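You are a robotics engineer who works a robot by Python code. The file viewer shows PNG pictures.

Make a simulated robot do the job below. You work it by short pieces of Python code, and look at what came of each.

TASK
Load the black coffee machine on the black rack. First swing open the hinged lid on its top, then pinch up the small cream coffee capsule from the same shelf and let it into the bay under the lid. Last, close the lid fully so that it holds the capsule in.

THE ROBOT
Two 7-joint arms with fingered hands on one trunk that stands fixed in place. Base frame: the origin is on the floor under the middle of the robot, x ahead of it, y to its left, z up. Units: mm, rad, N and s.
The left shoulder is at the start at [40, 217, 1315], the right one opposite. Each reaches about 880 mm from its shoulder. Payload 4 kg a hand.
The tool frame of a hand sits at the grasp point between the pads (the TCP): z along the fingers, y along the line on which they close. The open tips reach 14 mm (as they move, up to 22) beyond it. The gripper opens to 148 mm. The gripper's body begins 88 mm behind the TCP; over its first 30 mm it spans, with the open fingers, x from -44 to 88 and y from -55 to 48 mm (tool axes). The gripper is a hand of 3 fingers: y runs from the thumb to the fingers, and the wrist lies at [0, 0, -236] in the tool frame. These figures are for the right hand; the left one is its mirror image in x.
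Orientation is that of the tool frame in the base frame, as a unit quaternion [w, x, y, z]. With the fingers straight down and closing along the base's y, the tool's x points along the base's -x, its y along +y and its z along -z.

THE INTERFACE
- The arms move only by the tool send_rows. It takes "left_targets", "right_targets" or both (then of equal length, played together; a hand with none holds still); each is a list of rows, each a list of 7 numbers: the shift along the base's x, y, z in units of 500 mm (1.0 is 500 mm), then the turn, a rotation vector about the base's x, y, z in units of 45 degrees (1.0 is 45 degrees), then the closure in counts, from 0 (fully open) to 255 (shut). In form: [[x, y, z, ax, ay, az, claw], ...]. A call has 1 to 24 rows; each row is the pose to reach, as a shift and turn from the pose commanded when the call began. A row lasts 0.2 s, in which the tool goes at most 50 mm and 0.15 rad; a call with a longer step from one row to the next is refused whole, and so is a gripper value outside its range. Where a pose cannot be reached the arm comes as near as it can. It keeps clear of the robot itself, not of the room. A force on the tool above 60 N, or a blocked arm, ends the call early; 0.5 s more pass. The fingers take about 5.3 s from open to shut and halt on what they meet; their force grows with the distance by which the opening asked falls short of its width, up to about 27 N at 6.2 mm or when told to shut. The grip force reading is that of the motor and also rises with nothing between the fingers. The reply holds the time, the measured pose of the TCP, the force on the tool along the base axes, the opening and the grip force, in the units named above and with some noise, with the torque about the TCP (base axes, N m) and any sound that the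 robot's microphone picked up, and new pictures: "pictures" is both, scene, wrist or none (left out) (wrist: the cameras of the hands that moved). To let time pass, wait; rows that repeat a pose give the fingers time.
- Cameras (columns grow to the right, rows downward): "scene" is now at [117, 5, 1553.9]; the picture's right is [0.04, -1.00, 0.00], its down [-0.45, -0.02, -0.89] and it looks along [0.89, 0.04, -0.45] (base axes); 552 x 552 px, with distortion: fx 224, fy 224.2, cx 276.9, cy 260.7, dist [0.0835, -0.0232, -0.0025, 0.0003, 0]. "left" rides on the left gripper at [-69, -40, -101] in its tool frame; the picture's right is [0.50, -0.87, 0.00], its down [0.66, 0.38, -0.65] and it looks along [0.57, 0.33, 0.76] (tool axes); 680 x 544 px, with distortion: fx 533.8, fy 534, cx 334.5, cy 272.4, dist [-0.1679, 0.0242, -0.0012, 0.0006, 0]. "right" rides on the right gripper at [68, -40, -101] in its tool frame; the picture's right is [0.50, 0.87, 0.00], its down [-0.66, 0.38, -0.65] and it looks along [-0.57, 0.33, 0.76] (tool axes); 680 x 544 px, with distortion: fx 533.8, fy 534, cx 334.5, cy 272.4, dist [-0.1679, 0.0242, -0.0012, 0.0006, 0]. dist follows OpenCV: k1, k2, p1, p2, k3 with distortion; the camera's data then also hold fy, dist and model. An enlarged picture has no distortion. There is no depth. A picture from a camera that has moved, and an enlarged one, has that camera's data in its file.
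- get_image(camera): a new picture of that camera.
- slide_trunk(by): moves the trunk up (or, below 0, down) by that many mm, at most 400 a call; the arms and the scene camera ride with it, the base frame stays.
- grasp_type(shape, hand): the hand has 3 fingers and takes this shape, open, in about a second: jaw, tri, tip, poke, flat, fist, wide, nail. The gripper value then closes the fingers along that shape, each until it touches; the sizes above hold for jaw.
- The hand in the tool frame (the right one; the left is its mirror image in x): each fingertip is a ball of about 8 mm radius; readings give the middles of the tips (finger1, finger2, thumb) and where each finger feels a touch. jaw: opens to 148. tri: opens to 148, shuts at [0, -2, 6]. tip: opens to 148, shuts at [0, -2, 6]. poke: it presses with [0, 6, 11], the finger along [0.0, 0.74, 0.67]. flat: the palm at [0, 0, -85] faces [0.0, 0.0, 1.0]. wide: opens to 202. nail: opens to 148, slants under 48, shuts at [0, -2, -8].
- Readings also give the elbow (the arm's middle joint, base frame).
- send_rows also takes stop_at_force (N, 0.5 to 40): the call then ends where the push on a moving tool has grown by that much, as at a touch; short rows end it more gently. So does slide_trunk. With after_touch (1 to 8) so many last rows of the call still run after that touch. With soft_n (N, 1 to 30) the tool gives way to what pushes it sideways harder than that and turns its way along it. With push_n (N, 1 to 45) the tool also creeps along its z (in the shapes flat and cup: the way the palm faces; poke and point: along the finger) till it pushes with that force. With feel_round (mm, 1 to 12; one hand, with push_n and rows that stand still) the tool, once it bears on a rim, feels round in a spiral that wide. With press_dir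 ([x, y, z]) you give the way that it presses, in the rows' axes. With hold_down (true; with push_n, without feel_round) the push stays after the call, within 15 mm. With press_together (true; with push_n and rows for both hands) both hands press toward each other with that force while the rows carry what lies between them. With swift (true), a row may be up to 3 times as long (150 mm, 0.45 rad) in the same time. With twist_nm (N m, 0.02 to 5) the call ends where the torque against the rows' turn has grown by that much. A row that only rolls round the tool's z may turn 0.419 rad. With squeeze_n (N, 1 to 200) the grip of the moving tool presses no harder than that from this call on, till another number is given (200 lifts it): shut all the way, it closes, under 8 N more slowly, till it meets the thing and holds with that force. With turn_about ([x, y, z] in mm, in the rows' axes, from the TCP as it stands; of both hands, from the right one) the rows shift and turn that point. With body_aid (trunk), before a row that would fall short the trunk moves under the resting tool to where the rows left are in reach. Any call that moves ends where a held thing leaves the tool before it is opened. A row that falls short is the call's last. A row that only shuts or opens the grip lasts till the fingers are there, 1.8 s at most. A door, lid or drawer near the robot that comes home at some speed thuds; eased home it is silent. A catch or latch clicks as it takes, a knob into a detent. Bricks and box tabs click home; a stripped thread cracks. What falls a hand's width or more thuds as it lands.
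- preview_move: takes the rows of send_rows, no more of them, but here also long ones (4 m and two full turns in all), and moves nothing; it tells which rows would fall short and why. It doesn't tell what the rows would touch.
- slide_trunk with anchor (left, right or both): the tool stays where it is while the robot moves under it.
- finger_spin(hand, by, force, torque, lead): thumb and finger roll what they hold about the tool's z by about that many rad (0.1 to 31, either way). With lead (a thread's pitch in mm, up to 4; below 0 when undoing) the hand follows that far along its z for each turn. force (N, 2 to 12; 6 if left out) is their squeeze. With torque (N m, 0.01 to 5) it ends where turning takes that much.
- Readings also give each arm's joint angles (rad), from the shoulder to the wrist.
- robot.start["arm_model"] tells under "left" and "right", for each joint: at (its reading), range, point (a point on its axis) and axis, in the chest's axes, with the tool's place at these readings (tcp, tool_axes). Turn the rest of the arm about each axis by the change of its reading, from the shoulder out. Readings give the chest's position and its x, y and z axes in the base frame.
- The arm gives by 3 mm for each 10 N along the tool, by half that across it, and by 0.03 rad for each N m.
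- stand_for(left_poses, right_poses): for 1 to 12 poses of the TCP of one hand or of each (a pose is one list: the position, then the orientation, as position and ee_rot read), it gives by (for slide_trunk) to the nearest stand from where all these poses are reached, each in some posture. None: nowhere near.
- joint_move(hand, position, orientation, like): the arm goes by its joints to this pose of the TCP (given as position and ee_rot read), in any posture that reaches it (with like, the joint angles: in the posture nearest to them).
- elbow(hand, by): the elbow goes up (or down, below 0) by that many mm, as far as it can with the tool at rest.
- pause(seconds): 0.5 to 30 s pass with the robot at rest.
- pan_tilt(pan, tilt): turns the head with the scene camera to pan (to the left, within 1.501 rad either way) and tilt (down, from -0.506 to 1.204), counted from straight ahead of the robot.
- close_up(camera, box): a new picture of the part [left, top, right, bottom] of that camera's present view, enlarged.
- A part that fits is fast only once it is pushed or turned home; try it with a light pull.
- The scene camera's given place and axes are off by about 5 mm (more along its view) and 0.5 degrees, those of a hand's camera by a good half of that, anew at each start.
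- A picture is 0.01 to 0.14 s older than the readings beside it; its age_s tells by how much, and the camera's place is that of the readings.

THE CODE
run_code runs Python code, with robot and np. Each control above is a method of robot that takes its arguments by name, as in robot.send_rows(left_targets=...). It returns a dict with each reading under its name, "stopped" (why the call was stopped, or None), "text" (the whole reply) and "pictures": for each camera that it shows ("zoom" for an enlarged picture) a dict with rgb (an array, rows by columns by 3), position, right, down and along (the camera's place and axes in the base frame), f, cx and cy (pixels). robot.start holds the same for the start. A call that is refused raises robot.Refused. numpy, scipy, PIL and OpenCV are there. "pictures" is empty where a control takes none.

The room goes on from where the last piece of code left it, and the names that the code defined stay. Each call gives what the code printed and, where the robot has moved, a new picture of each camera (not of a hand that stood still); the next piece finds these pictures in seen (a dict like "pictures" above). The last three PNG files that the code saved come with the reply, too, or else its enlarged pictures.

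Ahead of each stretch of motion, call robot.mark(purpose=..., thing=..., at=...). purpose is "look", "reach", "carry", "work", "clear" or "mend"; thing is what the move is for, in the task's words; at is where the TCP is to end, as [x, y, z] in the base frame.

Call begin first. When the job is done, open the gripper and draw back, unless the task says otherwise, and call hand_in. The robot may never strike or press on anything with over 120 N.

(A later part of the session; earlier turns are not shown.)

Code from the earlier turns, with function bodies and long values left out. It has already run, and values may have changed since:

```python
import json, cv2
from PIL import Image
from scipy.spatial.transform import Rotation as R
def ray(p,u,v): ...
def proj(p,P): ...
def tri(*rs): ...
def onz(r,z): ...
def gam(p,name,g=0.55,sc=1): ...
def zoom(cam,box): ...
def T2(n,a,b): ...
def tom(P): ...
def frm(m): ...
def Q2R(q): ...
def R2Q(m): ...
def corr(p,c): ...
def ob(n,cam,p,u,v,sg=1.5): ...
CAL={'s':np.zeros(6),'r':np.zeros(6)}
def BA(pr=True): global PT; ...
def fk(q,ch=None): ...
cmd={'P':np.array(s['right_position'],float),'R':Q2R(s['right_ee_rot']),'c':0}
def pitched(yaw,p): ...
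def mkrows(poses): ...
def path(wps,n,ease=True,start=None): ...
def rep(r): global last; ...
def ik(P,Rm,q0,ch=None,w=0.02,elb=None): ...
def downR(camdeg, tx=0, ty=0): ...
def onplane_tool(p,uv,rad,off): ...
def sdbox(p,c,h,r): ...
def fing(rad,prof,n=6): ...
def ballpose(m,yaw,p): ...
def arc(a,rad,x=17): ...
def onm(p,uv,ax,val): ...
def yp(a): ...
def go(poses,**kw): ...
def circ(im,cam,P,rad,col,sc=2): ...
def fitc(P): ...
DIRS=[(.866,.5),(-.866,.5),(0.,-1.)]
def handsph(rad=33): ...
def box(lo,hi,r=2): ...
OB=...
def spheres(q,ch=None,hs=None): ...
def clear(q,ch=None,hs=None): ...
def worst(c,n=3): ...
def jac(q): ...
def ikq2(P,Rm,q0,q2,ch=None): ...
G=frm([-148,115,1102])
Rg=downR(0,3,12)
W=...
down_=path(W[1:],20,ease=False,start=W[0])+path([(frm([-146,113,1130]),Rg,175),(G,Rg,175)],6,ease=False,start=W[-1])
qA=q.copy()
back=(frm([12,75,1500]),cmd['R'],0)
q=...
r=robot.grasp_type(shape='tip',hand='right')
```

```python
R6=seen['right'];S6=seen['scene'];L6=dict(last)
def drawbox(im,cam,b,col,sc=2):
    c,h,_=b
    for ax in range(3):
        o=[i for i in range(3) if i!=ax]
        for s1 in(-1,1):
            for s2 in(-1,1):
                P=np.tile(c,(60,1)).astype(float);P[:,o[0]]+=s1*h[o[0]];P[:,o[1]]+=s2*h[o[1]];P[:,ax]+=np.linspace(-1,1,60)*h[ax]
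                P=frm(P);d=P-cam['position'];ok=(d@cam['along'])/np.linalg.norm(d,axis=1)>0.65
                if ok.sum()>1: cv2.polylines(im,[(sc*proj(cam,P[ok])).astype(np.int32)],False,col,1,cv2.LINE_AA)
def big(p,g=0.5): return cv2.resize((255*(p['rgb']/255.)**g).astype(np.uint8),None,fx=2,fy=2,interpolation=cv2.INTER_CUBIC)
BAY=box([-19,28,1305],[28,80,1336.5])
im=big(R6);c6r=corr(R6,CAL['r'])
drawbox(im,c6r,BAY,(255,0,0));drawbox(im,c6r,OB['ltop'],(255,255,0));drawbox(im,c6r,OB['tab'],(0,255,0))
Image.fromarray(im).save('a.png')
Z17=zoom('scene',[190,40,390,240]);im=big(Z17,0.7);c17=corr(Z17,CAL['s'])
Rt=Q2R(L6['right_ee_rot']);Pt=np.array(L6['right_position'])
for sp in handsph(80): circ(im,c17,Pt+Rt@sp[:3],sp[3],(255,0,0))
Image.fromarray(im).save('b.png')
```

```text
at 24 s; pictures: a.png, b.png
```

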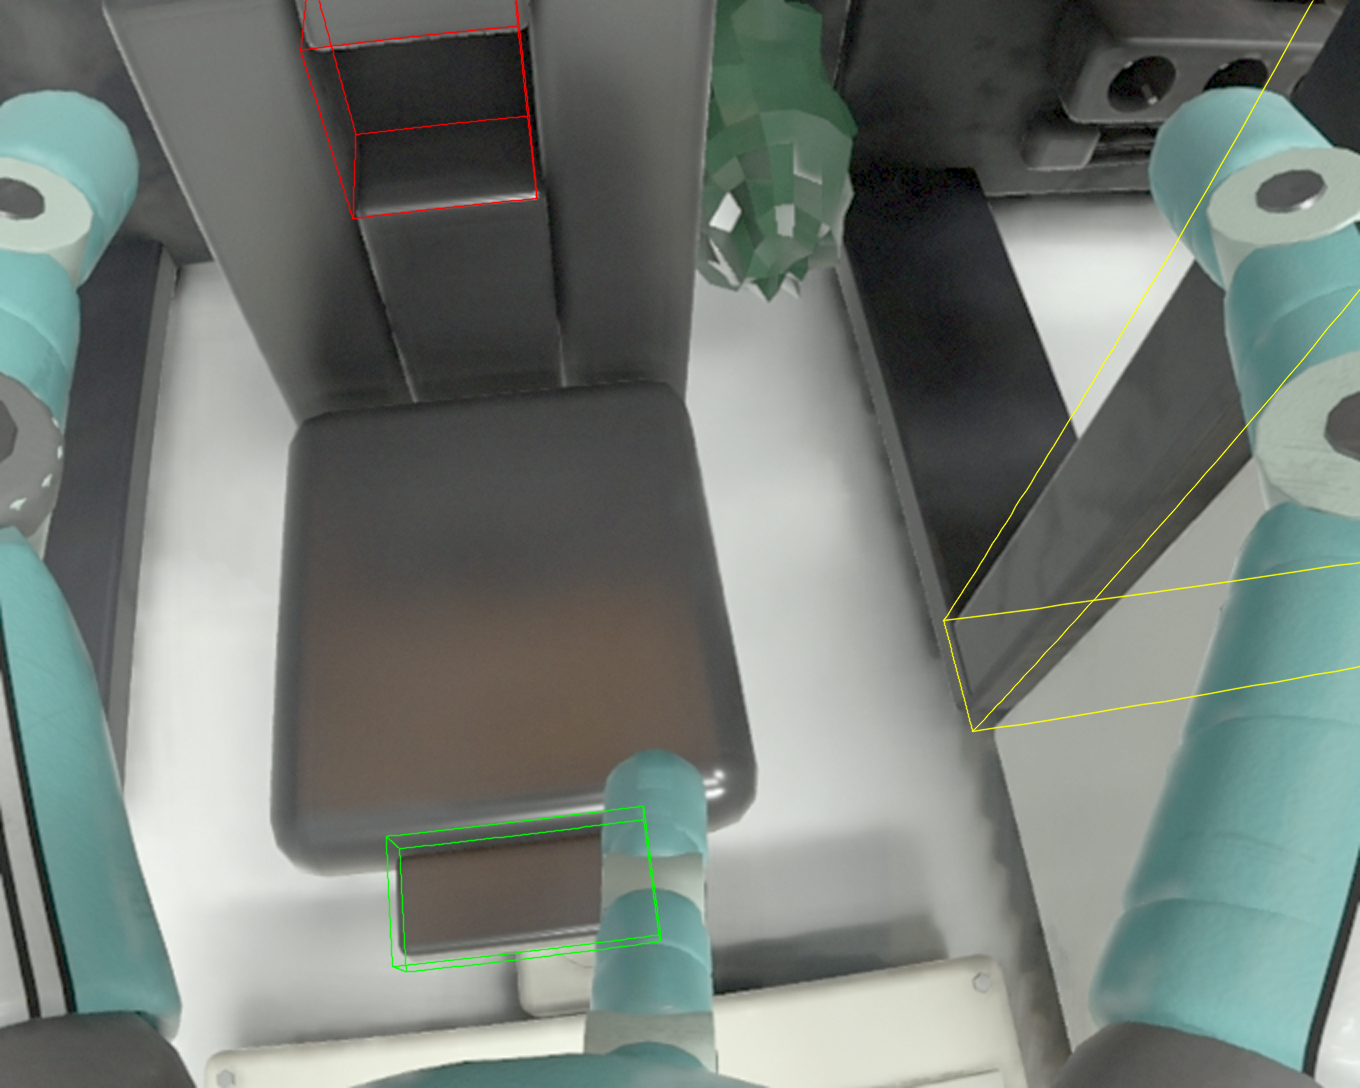

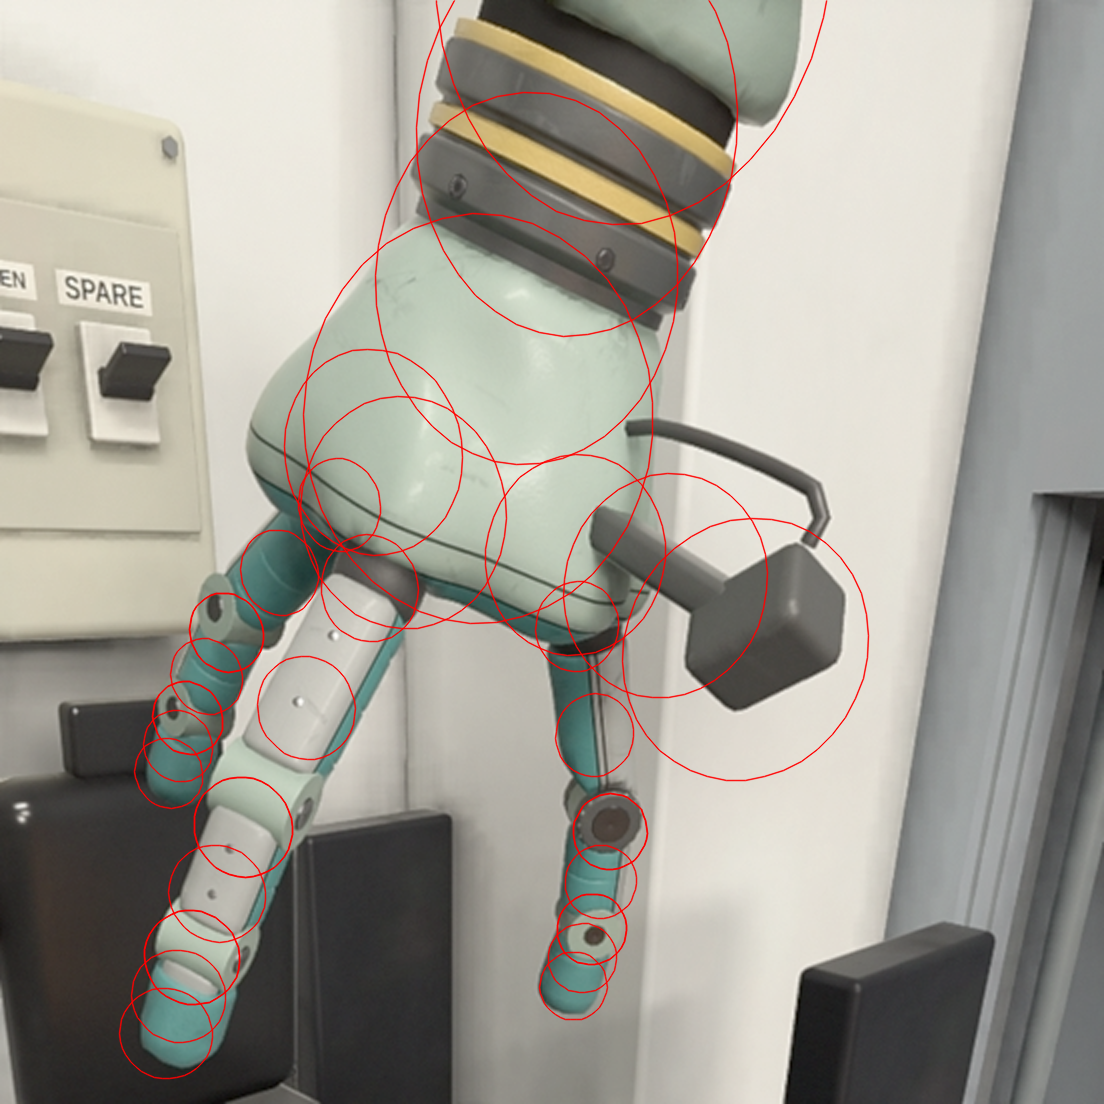

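```python
def handsph(rad=31):
    S=[]
    prof=[(40,-88),(33+(rad-1)*0.46,-42),(18+(rad-1)*0.75,-13),(rad,6)]
    for d in DIRS:
        S+=[[*p,10] for p in fing(d,prof,3)];S.append([41*d[0],41*d[1],-102,21])
    S+=[[0,0,-118,41],[0,0,-145,33],[0,0,-170,31],[0,0,-195,36],[75,-44,-110,22],[55,-32,-112,20]]
    return np.array(S)
HS=handsph()
OB.pop('lshelf',None);OB['lside']=box([-900,-25,800],[-230,340,1400]);OB['ltop']=box([-900,-25,1370],[-187,340,1420])
C0=178
W1=(frm([-104,42,1385]),downR(0,3,16),C0)
W2=[(frm([-120,68,1300]),downR(0,3,14),C0),(frm([-131,88,1230]),downR(0,3,13),C0),(frm([-139,104,1165]),downR(0,3.5,12),C0)]
Rg=downR(0,3.5,12)
p1=[(P,Rm,C0) for P,Rm,c in path([(frm([-78,18,1440]),downR(0,5,19),C0),W1],16)]
p2=path(W2,12,start=W1);p3=path([(frm([-144,112,1128]),Rg,C0),(G,Rg,C0)],5,start=W2[-1])
q=np.array(last['right_joint angles'])
for i,(P,Rm,c) in enumerate(p1+p2+p3):
    q,e=ik(P,Rm,q)
    if i>15 or i%3==0: print(tom(P).round(),q.round(2),tom(fk(q)[2][3]).round(),worst(clear(q,hs=handsph(max(31,82-2.6*i)))))
print(robot.preview_move(right_targets=mkrows(p1[1::3]+p2+p3))['text'])
r=go(p1)
```

```text
[ -34.   -3. 1468.] [ 2.5   0.16 -1.86  1.25 -1.13  1.65  1.85] [  45. -354. 1603.] [('lid', 41), ('tab', 47), ('micro', 77)]
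[ -51.    4. 1460.] [ 2.51  0.12 -1.86  1.25 -1.13  1.64  1.89] [  34. -342. 1605.] [('lid', 38), ('tab', 51), ('micro', 65)]
[ -73.   15. 1445.] [ 2.51  0.06 -1.86  1.25 -1.13  1.62  1.94] [  19. -327. 1605.] [('lid', 39), ('ltop', 48), ('lpost', 48)]
[ -89.   26. 1423.] [ 2.49  0.01 -1.86  1.26 -1.13  1.59  1.99] [   8. -310. 1600.] [('lpost', 36), ('ltop', 36), ('micro', 40)]
[ -99.   36. 1400.] [ 2.47 -0.03 -1.87  1.28 -1.14  1.55  2.04] [   2. -295. 1594.] [('ltop', 30), ('lpost', 32), ('micro', 36)]
[-104.   42. 1385.] [ 2.45 -0.06 -1.88  1.28 -1.15  1.53  2.06] [  -1. -286. 1589.] [('head', 27), ('ltop', 30), ('lpost', 32)]
[-106.   45. 1375.] [ 2.44 -0.07 -1.88  1.29 -1.15  1.51  2.08] [  -0. -282. 1585.] [('head', 20), ('ltop', 29), ('lpost', 32)]
[-109.   49. 1361.] [ 2.42 -0.08 -1.88  1.31 -1.15  1.48  2.11] [   0. -275. 1580.] [('head', 13), ('ltop', 27), ('micro', 32)]
[-112.   55. 1343.] [ 2.39 -0.09 -1.89  1.32 -1.16  1.44  2.14] [   0. -267. 1573.] [('head', 11), ('ltop', 25), ('micro', 28)]
[-116.   61. 1322.] [ 2.36 -0.12 -1.9   1.33 -1.17  1.41  2.17] [   0. -257. 1564.] [('head', 10), ('ltop', 20), ('micro', 25)]
[-120.   68. 1300.] [ 2.33 -0.14 -1.92  1.34 -1.18  1.37  2.2 ] [  -1. -246. 1553.] [('head', 10), ('ltop', 15), ('micro', 26)]
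[-124.   75. 1276.] [ 2.29 -0.16 -1.93  1.35 -1.19  1.32  2.24] [  -2. -234. 1542.] [('ltop', 11), ('head', 14), ('lpost', 31)]
[-128.   82. 1252.] [ 2.26 -0.19 -1.95  1.35 -1.2   1.28  2.27] [  -3. -223. 1530.] [('head', 10), ('ltop', 16), ('micro', 31)]
[-131.   88. 1229.] [ 2.22 -0.21 -1.97  1.34 -1.22  1.25  2.3 ] [  -5. -213. 1517.] [('head', 12), ('ltop', 27), ('micro', 28)]
[-134.   94. 1208.] [ 2.18 -0.24 -1.99  1.34 -1.23  1.22  2.32] [  -6. -204. 1505.] [('head', 14), ('ltop', 24), ('micro', 26)]
[-136.   98. 1190.] [ 2.15 -0.26 -2.    1.33 -1.24  1.19  2.33] [  -7. -196. 1494.] [('head', 16), ('ltop', 19), ('micro', 24)]
[-138.  102. 1175.] [ 2.12 -0.27 -2.02  1.32 -1.24  1.17  2.34] [  -8. -190. 1484.] [('head', 18), ('ltop', 18), ('micro', 24)]
[-139.  104. 1165.] [ 2.1  -0.28 -2.03  1.31 -1.25  1.16  2.35] [  -9. -186. 1478.] [('ltop', 17), ('head', 19), ('micro', 26)]
[-140.  106. 1156.] [ 2.09 -0.29 -2.03  1.3  -1.26  1.15  2.36] [ -10. -182. 1472.] [('ltop', 16), ('head', 20), ('green', 27)]
[-142.  109. 1142.] [ 2.06 -0.31 -2.05  1.29 -1.27  1.13  2.37] [ -12. -177. 1463.] [('ltop', 14), ('green', 24), ('head', 25)]
[-144.  112. 1126.] [ 2.03 -0.32 -2.07  1.29 -1.28  1.1   2.39] [ -14. -172. 1452.] [('ltop', 14), ('green', 21), ('head', 25)]
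[-147.  114. 1111.] [ 2.01 -0.34 -2.08  1.28 -1.29  1.08  2.41] [ -16. -167. 1443.] [('ltop', 18), ('head', 19), ('green', 19)]
[-148.  115. 1102.] [ 1.99 -0.34 -2.09  1.28 -1.3   1.06  2.42] [ -17. -165. 1438.] [('head', 16), ('green', 19), ('ltop', 21)]
every row is in reach
right fingertips at the last pose, as now bent (base frame): [[379.0, 245.0, 1091.0], [509.0, 279.0, 1112.0], [476.0, 149.0, 1083.0]]
stopped None | pos [434.3, 141.3, 1384.5] m [-104.7   42.7 1384.5] | F [0.3, -0.3, -0.4] T [0.0, -0.02, -0.04] | w 44.9 0.1
 tips [[26.8, 15.6, 5.7], [-26.6, 14.8, 6.5], [0.4, -29.5, 6.2]] q [2.456, -0.058, -1.871, 1.288, -1.15, 1.536, 2.07] elbow [277.2, -167.0, 1590.5] [  -2. -288. 1590.] chest [2.7, 1.9, 1313.5]
  {"right joints allow a turn about the tool's z of": [1.396, -5.061]}
at 28 s; pictures: scene, right
```

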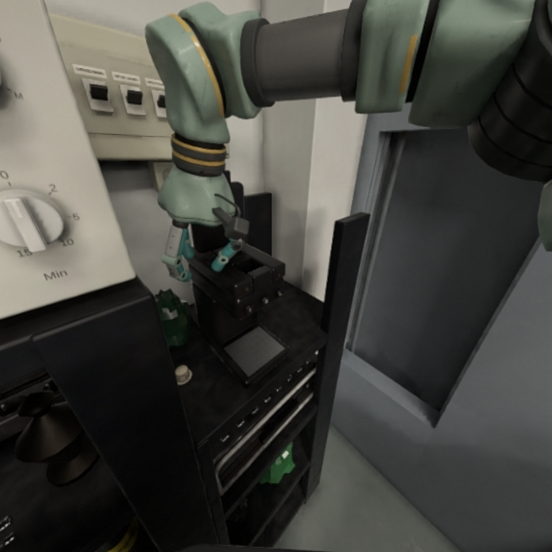

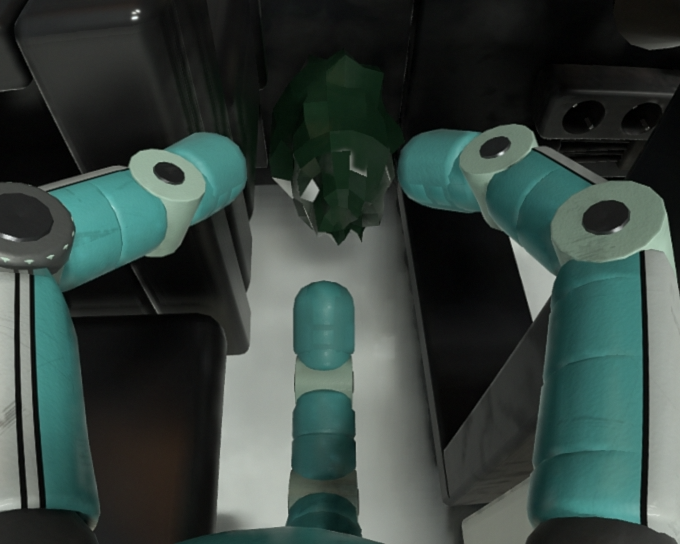

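```python
R7=seen['right'];S7=seen['scene'];L7=dict(last)
Rt=Q2R(L7['right_ee_rot']);Pt=np.array(L7['right_position']);c7=corr(R7,CAL['r'])
for n,uv,rad in [('f1 dip',(494,148),(.866,.5)),('f1 pip',(606,217),(.866,.5)),('th pip',(16,215),(0.,-1.)),('th dip',(169,174),(0.,-1.))]:
    print(n,onplane_tool(c7,np.array(uv),rad,8))
im=big(R7)
for k in('ltop','head','micro'): drawbox(im,c7,OB[k],(255,255,0))
Image.fromarray(im).save('a.png')
im=big(S7,0.7);cs=corr(S7,CAL['s'])
for sp in spheres(L7['right_joint angles']): circ(im,cs,frm(sp[:3]),sp[3],(255,0,0)) if sp[1]>-200 else None
Image.fromarray(im).save('b.png')
```

```text
f1 dip [ 42.811 -10.101]
f1 pip [ 53.476 -41.032]
th pip [ 57.661 -42.777]
th dip [ 39.421 -16.872]
at 28 s; pictures: a.png, b.png
```

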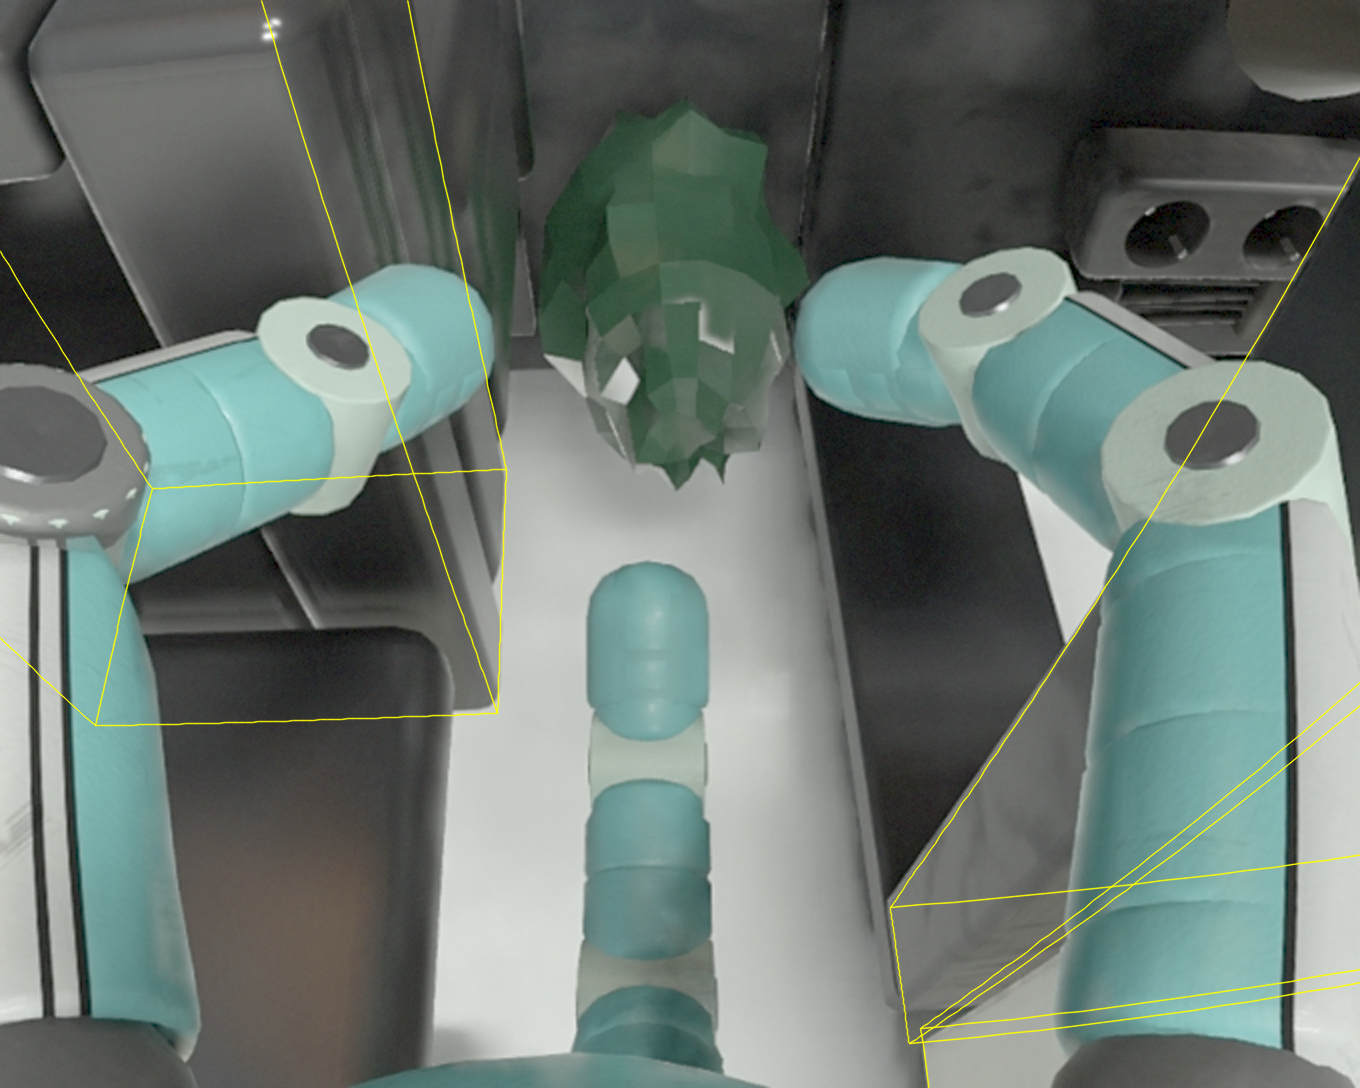

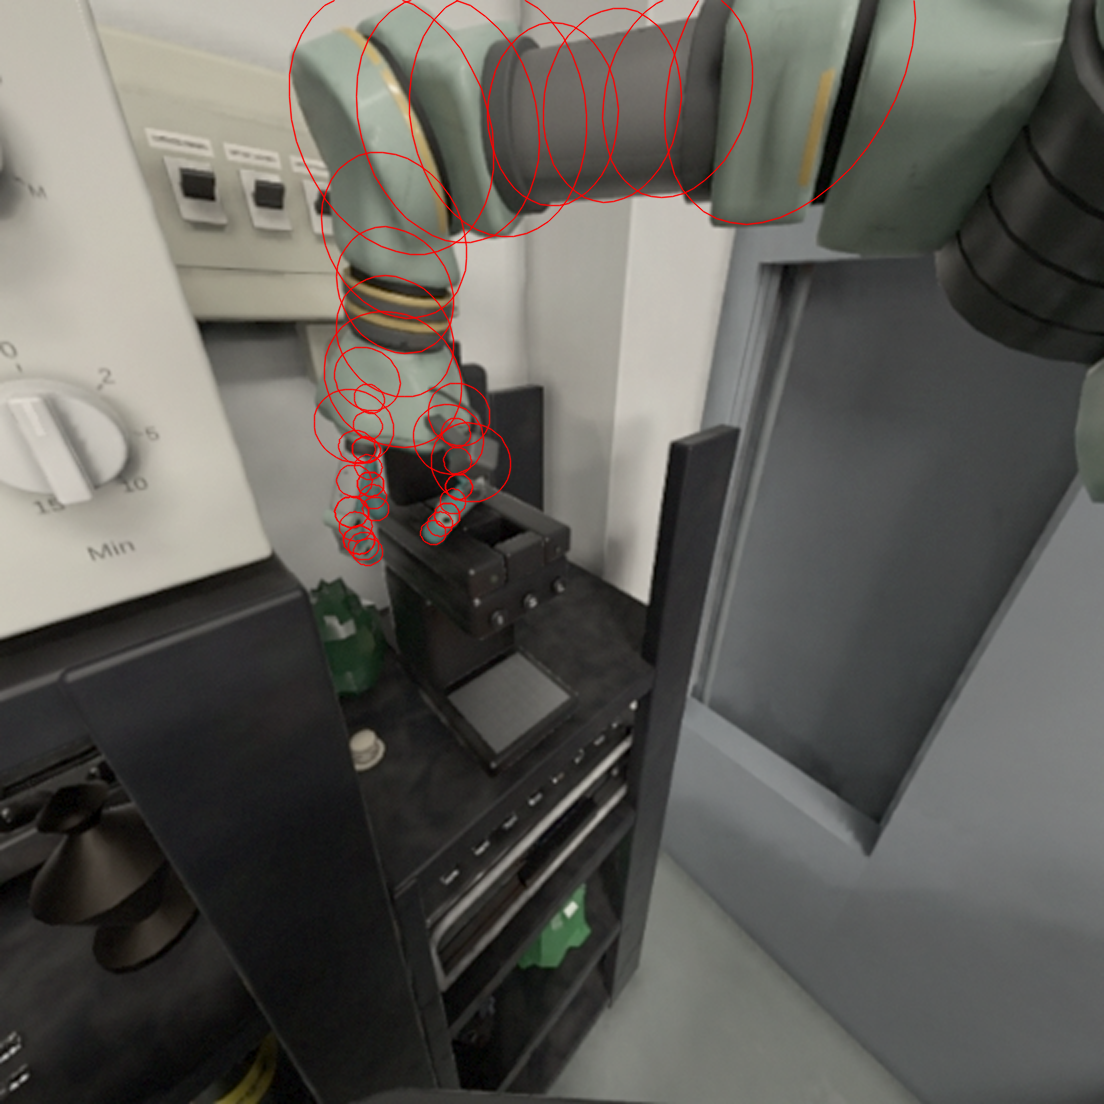

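```python
def handsph(rad=31):
    S=[]
    prof=[(44,-88),(np.interp(rad,[8,31,82],[46,57,71]),-42),(np.interp(rad,[8,31,82],[24,42,79]),-13),(rad,6)]
    for d in DIRS:
        S+=[[*p,10] for p in fing(d,prof,3)];S.append([41*d[0],41*d[1],-102,21])
    S+=[[0,0,-118,41],[0,0,-145,33],[0,0,-170,31],[0,0,-195,36],[75,-44,-110,22],[55,-32,-112,20]]
    return np.array(S)
HS=handsph()
W2=[(frm([-116,55,1345]),downR(0,2.5,15),C0),(frm([-124,68,1300]),downR(0,3,14),C0),(frm([-132,88,1230]),downR(0,3,13),C0),(frm([-141,107,1150]),Rg,C0)]
p2=path(W2,18)
q=np.array(last['right_joint angles']);mn=[]
for P,Rm,c in p2:
    q,e=ik(P,Rm,q);w=worst(clear(q),2);mn.append(w[0][1]);print(tom(P).round(),w)
if min(mn)>=7:
    r=go(p2);print(q,worst(clear(r['right_joint angles'])))
```

```text
[-106.   44. 1379.] [('ltop', 23), ('lpost', 26)]
[-109.   47. 1370.] [('ltop', 21), ('head', 25)]
[-112.   50. 1360.] [('ltop', 17), ('head', 21)]
[-115.   54. 1348.] [('ltop', 14), ('head', 18)]
[-118.   58. 1334.] [('ltop', 11), ('head', 14)]
[-121.   63. 1319.] [('head', 10), ('ltop', 14)]
[-124.   67. 1303.] [('head', 5), ('ltop', 12)]
[-126.   72. 1286.] [('head', 7), ('ltop', 10)]
[-128.   77. 1269.] [('ltop', 8), ('head', 9)]
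[-130.   82. 1252.] [('head', 11), ('ltop', 14)]
[-131.   87. 1235.] [('head', 12), ('ltop', 24)]
[-133.   91. 1219.] [('head', 14), ('micro', 26)]
[-135.   95. 1204.] [('head', 15), ('ltop', 22)]
[-136.   98. 1189.] [('head', 17), ('ltop', 19)]
[-138.  101. 1177.] [('ltop', 18), ('head', 18)]
[-139.  104. 1166.] [('ltop', 17), ('head', 19)]
[-140.  106. 1157.] [('ltop', 16), ('green', 19)]
[-141.  107. 1150.] [('ltop', 15), ('green', 16)]
at 28 s; pictures: none, as the robot has not moved
```

```python
best=None
q0=np.array(last['right_joint angles'])
for z,y,ty in ((1345,55,15),(1305,66,14),(1270,77,14)):
    res=[]
    for tx in (3,6,9):
        qq,e=ik(frm([-125,y,z]),downR(0,tx,ty),q0);S=spheres(qq)
        for dx in range(-14,12,2):
            res.append((round(min(float((sdbox(S[:,:3]+[dx,0,dz],*b)-S[:,3]).min()) for b in OB.values() for dz in(-8,0,8)),1),tx,-125+dx))
    print(z,sorted(res)[::-1][:5])
W2=[(frm([-119,55,1345]),downR(0,5,15),C0),(frm([-131,66,1305]),downR(0,6,14),C0),(frm([-134,77,1270]),downR(0,5.5,13.5),C0),(frm([-137,88,1230]),downR(0,4.5,13),C0),(frm([-141,107,1150]),Rg,C0)]
p2=path(W2,20)
q=q0.copy();mn=[]
for P,Rm,c in p2:
    q,e=ik(P,Rm,q);w=worst(clear(q),2);mn.append(w[0][1])
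print(mn)
if min(mn)>=7:
    r=go(p2);print(q,worst(clear(r['right_joint angles'])))
```

```text
1345 [(12.9, 9, -121), (12.6, 6, -117), (12.6, 6, -119), (12.5, 3, -117), (12.0, 3, -115)]
1305 [(10.1, 9, -133), (8.7, 6, -131), (8.5, 9, -131), (8.2, 9, -135), (8.2, 6, -129)]
1270 [(9.8, 6, -131), (9.7, 9, -135), (9.2, 9, -137), (8.2, 6, -129), (8.0, 9, -133)]
[24, 21, 18, 15, 11, 7, 11, 9, 7, 6, 11, 14, 16, 17, 18, 18, 17, 17, 16, 15]
at 28 s; pictures: none, as the robot has not moved
```

```python
W2=[(frm([-119,55,1345]),downR(0,6.5,15),C0),(frm([-131,66,1305]),downR(0,8,14),C0),(frm([-133,77,1270]),downR(0,7,13.5),C0),(frm([-136,88,1230]),downR(0,5,13),C0),(frm([-141,107,1150]),Rg,C0)]
p2=path(W2,20)
q=q0.copy();mn=[]
for P,Rm,c in p2:
    q,e=ik(P,Rm,q);w=worst(clear(q),2);mn.append(w[0][1])
print(mn)
if min(mn)>=7:
    r=go(p2);print(q,worst(clear(r['right_joint angles'])))
```

```text
[24, 22, 19, 16, 12, 8, 9, 10, 11, 10, 11, 12, 14, 15, 17, 18, 18, 17, 16, 15]
stopped None | pos [451.7, 211.7, 1150.2] m [-141.4  105.3 1150.2] | F [-0.4, 0.3, 0.9] T [-0.01, -0.02, 0.03] | w 44.9 0.1
 tips [[26.8, 15.6, 5.7], [-26.6, 14.8, 6.5], [0.4, -29.5, 6.2]] q [2.086, -0.29, -2.037, 1.323, -1.262, 1.131, 2.381] elbow [344.4, -83.6, 1473.0] [ -12. -181. 1473.] chest [3.0, 2.3, 1313.5]
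  {"right joints allow a turn about the tool's z of": [0.698, -5.411]}
[ 2.078 -0.297 -2.042  1.303 -1.26   1.136  2.366] [('ltop', 14), ('green', 20), ('head', 23)]
at 32 s; pictures: scene, right
```

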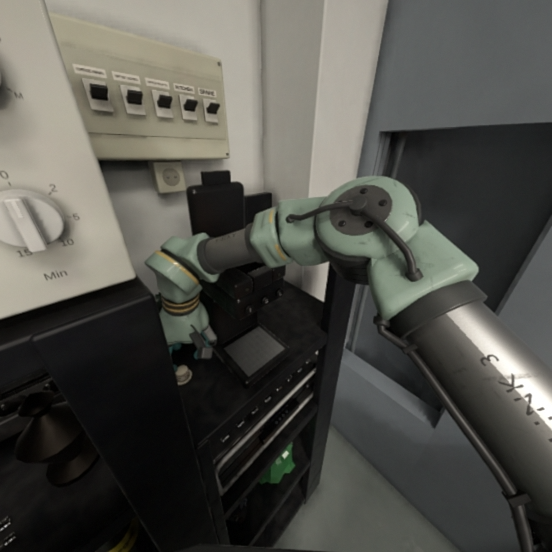

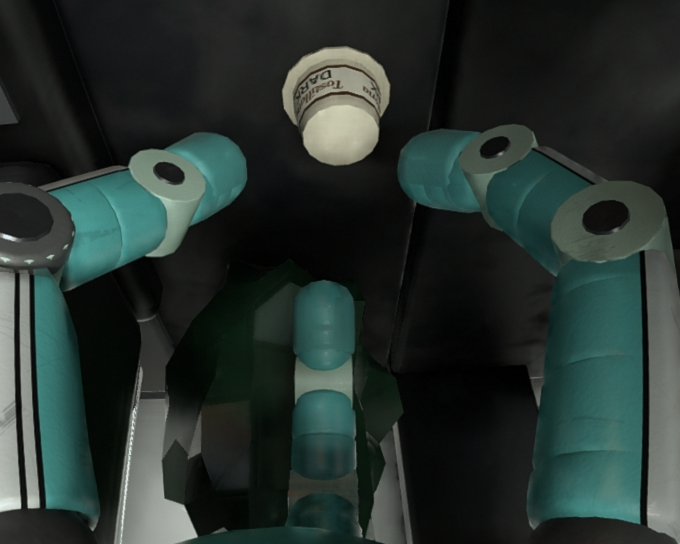

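```python
R8=seen['right'];L8=dict(last)
Z18=zoom('right',[245,30,425,174]);gam(Z18,'a.png',0.7,2)
c18=corr(Z18,CAL['r'])
g=Z18['rgb'].astype(float);mask=((g[...,0]>60)&(g[...,0]>0.8*g[...,1])).astype(np.uint8)
mask=cv2.morphologyEx(mask,cv2.MORPH_CLOSE,np.ones((15,15)))
cnt=max(cv2.findContours(mask,cv2.RETR_EXTERNAL,cv2.CHAIN_APPROX_NONE)[0],key=cv2.contourArea)[:,0]
print(cnt.min(0),cnt.max(0))
y0,y1=cnt[:,1].min(),cnt[:,1].max()
fl=cnt[cnt[:,1]<y0+0.52*(y1-y0)][::8];tp=cnt[cnt[:,1]>y0+0.78*(y1-y0)][::8]
for z in (1070,1075,1080,1085): print(z,fitc(np.array([onm(c18,uv,2,z) for uv in fl])))
for z in (1095,1100,1105,1110): print(z,fitc(np.array([onm(c18,uv,2,z) for uv in tp])))
Rt=Q2R(L8['right_ee_rot']);Pt=np.array(L8['right_position'])
tp3=Pt+np.array(L8['right_fingertips'])@Rt.T
im=big(R8,0.5)
for t in tp3: circ(im,corr(R8,CAL['r']),t,8,(255,0,0));circ(im,R8,t,8,(255,255,0))
Image.fromarray(im).save('b.png')
Z19=zoom('scene',[140,300,232,392]);im=big(Z19,0.55)
for t in tp3: circ(im,corr(Z19,CAL['s']),t,8,(255,0,0))
Image.fromarray(im).save('c.png')
```

```text
[148  69] [539 513]
1070 (array([-148. ,  119.4]), np.float64(39.0))
1075 (array([-147.7,  116. ]), np.float64(37.8))
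1080 (array([-147.3,  112.6]), np.float64(36.6))
1085 (array([-147. ,  109.1]), np.float64(35.4))
1095 (array([-147.8,  118.6]), np.float64(25.1))
1100 (array([-147.4,  114.6]), np.float64(24.2))
1105 (array([-147.1,  110.6]), np.float64(23.3))
1110 (array([-146.7,  106.6]), np.float64(22.4))
at 32 s; pictures: a.png, b.png, c.png
```

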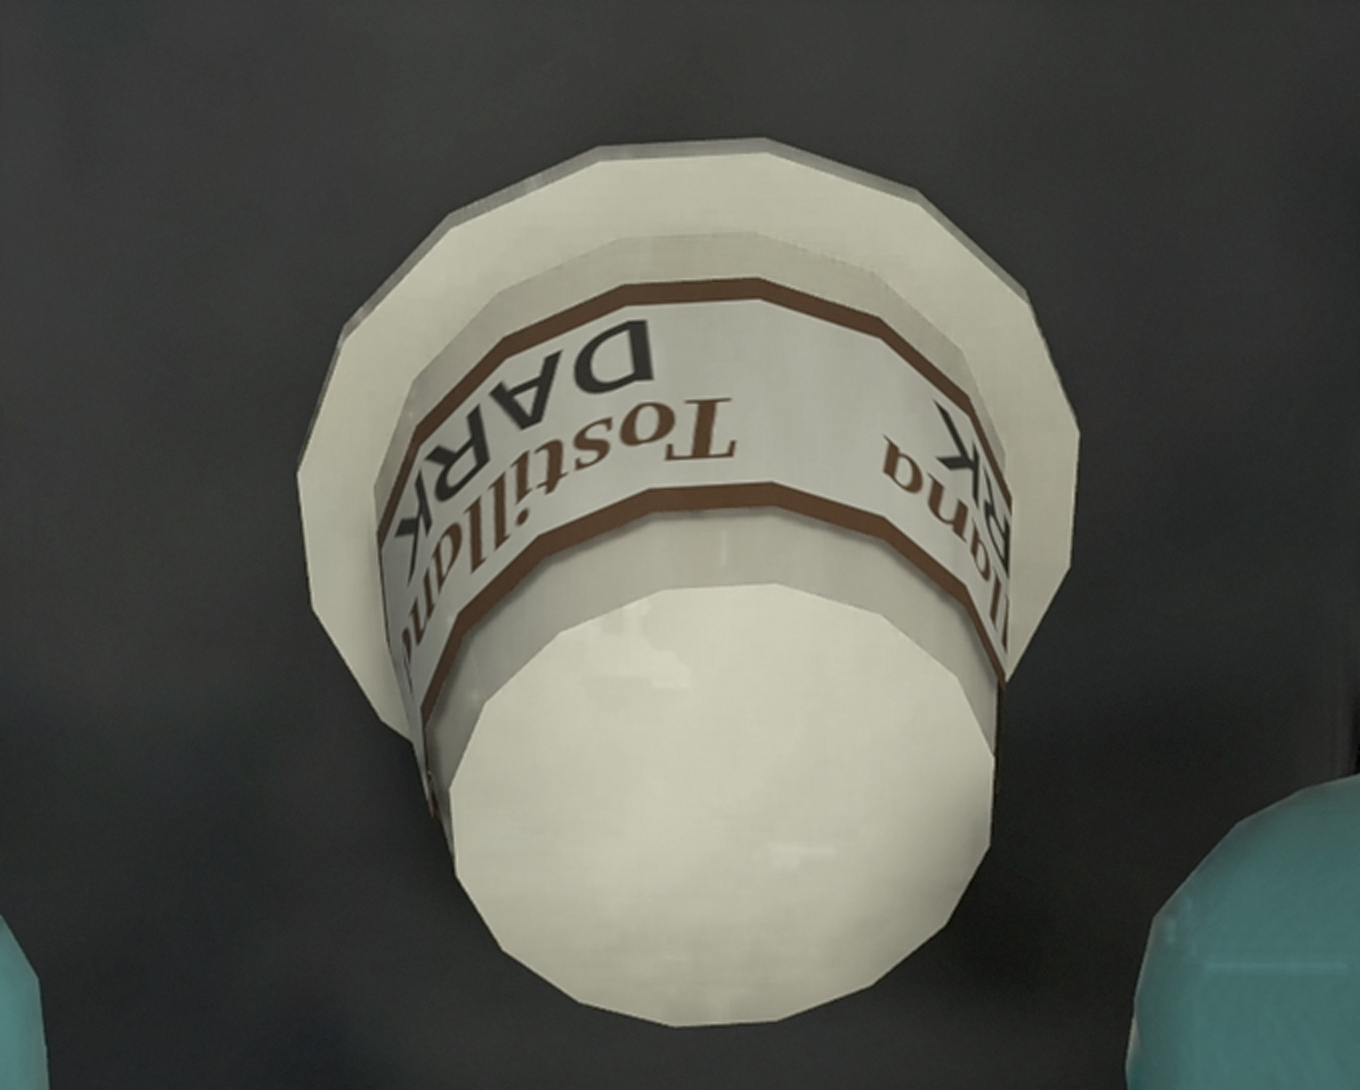

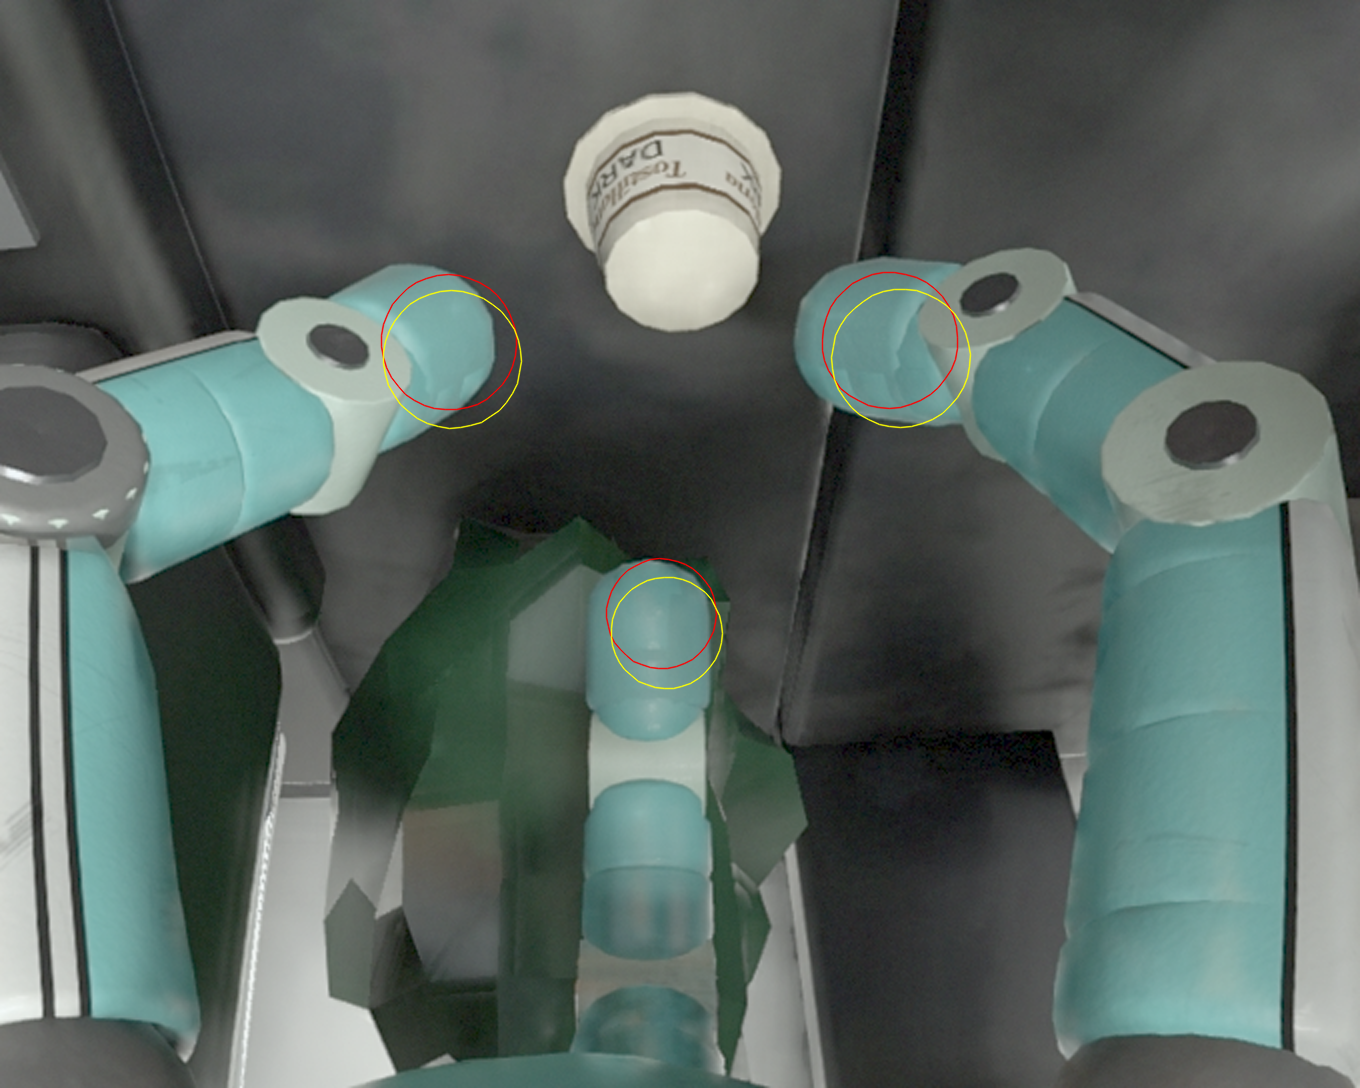

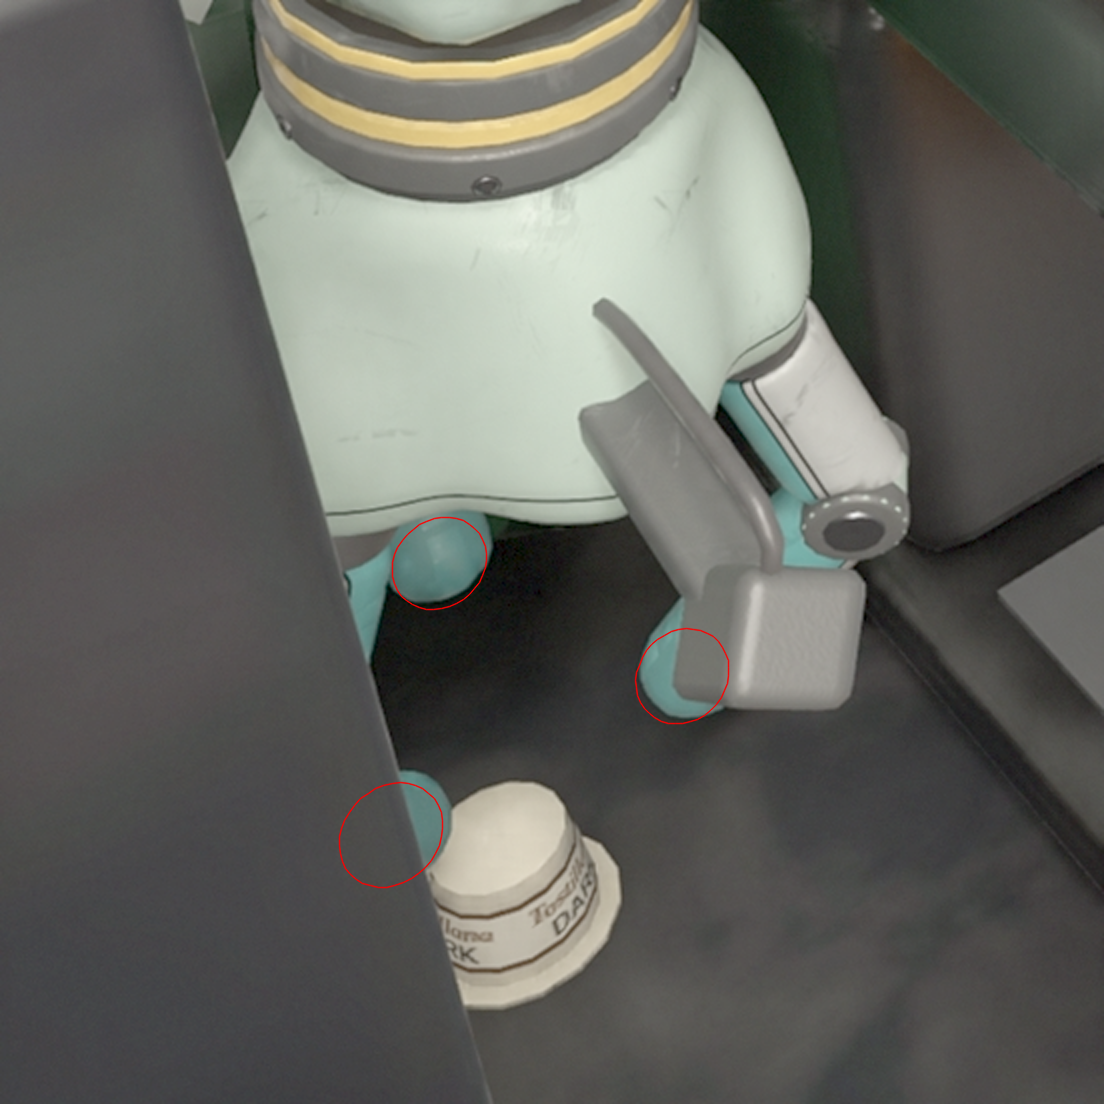

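```python
print('green',tom(tri(ray(corr(R8,CAL['r']),290,259),ray(c7,343.5,50))[0]),tom(tri(ray(corr(R8,CAL['r']),296,283),ray(c7,345,56))[0]))
Rg=downR(0,2.5,11)
G=frm([-149.3,116,1091.3])-Rg@[0,0,6]
p3=path([(frm([-146,112.5,1122]),downR(0,3,11.5),C0),(G,Rg,C0)],7)
q=np.array(last['right_joint angles']);mn=[]
for P,Rm,c in p3:
    q,e=ik(P,Rm,q);w=worst(clear(q),3);mn.append(w[0][1]);print(q.round(2),w)
if min(mn)>=7:
    r=go(p3);print(q,worst(clear(r['right_joint angles'])))
    Z19=zoom('scene',[140,320,232,412]);gam(Z19,'a.png')
```

```text
green [-126.725  190.911 1088.147] [-128.077  185.699 1104.768]
[ 2.07 -0.3  -2.05  1.3  -1.26  1.13  2.37] [('ltop', 14), ('green', 15), ('head', 24)]
[ 2.06 -0.31 -2.05  1.29 -1.27  1.13  2.38] [('ltop', 12), ('green', 13), ('lpost', 27)]
[ 2.04 -0.33 -2.06  1.28 -1.27  1.12  2.38] [('ltop', 11), ('green', 12), ('lpost', 26)]
[ 2.02 -0.34 -2.08  1.27 -1.28  1.11  2.39] [('green', 10), ('ltop', 12), ('lpost', 25)]
[ 2.01 -0.35 -2.09  1.26 -1.29  1.1   2.4 ] [('green', 9), ('ltop', 14), ('head', 22)]
[ 2.   -0.36 -2.1   1.26 -1.29  1.09  2.4 ] [('green', 9), ('ltop', 17), ('head', 21)]
[ 1.99 -0.37 -2.1   1.25 -1.3   1.09  2.41] [('green', 8), ('ltop', 20), ('head', 20)]
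stopped None | pos [452.7, 223.2, 1099.8] m [-148.7  114.2 1099.8] | F [0.4, -1.8, 5.8] T [-0.16, -0.03, 0.03] | w 45.3 0.0
 tips [[26.8, 15.6, 5.7], [-26.6, 14.8, 6.5], [-0.5, -29.0, 5.3]] q [1.976, -0.346, -2.066, 1.272, -1.353, 1.115, 2.428] elbow [353.5, -67.9, 1436.6] [ -16. -163. 1437.] chest [2.4, 1.8, 1313.9]
  {'right_touch': [None, None, [4.9, -32.2, 14.4]], "right joints allow a turn about the tool's z of": [0.524, -5.411]}
[ 1.987 -0.366 -2.103  1.254 -1.295  1.086  2.408] [('green', 11), ('ltop', 17), ('head', 19)]
at 34 s; pictures: scene, right, a.png
```

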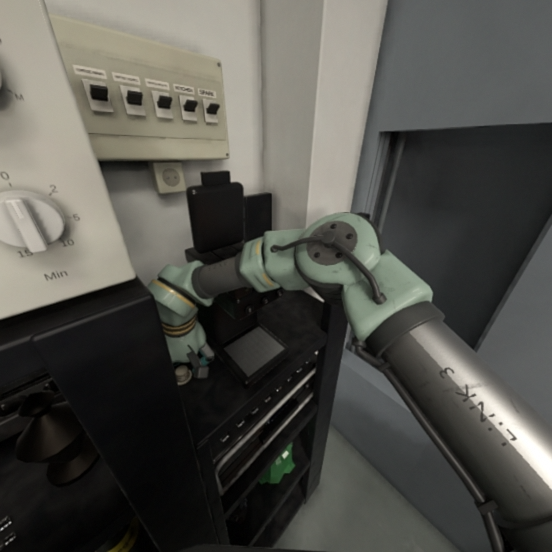

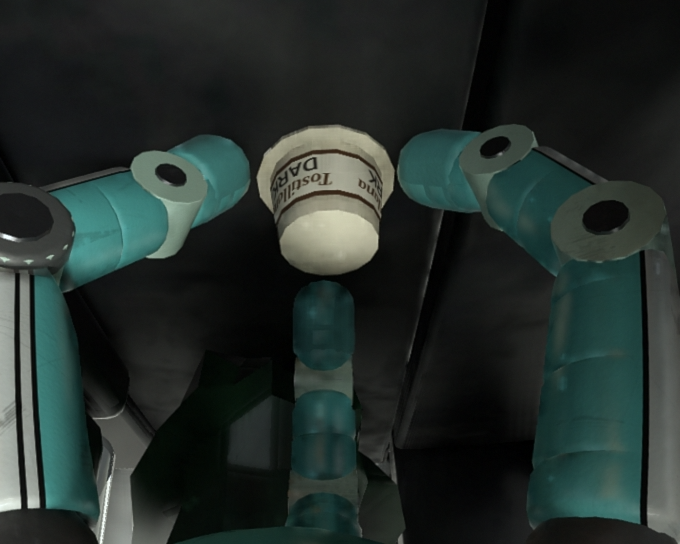

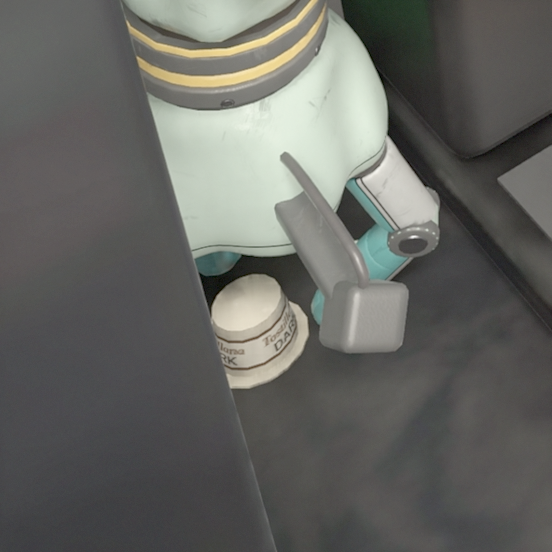

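```python
R9=seen['right'];L9=dict(last)
Rt=Q2R(L9['right_ee_rot']);Pt=np.array(L9['right_position'])
print('touch',tom(Pt+Rt@L9['right_touch'][2]),'cmd',tom(G),'tips',tom(Pt+np.array(L9['right_fingertips'])@Rt.T),'rot err',R.from_matrix(Rt@Rg.T).as_rotvec())
Z20=zoom('right',[215,110,440,290]);gam(Z20,'a.png',0.6,2)
def capfit(Z,zs1,zs2,f1=0.45,f2=0.8):
    c=corr(Z,CAL['r']);g=Z['rgb'].astype(float);mask=((g[...,0]>45)&(g[...,0]>0.85*g[...,1])).astype(np.uint8)
    mask=cv2.morphologyEx(mask,cv2.MORPH_CLOSE,np.ones((15,15)))
    cnt=max(cv2.findContours(mask,cv2.RETR_EXTERNAL,cv2.CHAIN_APPROX_NONE)[0],key=cv2.contourArea)[:,0]
    y0,y1=cnt[:,1].min(),cnt[:,1].max();print(cnt.min(0),cnt.max(0))
    fl=cnt[cnt[:,1]<y0+f1*(y1-y0)][::8];tp=cnt[cnt[:,1]>y0+f2*(y1-y0)][::8]
    for z in zs1: print(z,fitc(np.array([onm(c,uv,2,z) for uv in fl])))
    for z in zs2: print(z,fitc(np.array([onm(c,uv,2,z) for uv in tp])))
capfit(Z20,(1070,1075,1080,1085),(1095,1100,1105))
```

```text
touch [-124.288   96.733 1080.669] cmd [-149.04   114.856 1097.184] tips [[-176.116  100.337 1092.545]
 [-148.042  145.296 1099.134]
 [-123.859  101.177 1090.782]] rot err [-0.001  0.002 -0.004]
[129  50] [565 497]
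1070 (array([-149. ,  124.1]), np.float64(41.6))
1075 (array([-148.8,  119.5]), np.float64(39.9))
1080 (array([-148.7,  114.9]), np.float64(38.1))
1085 (array([-148.6,  110.3]), np.float64(36.3))
1095 (array([-148.6,  122.9]), np.float64(26.2))
1100 (array([-148.5,  117.2]), np.float64(24.7))
1105 (array([-148.3,  111.4]), np.float64(23.3))
at 34 s; pictures: a.png
```

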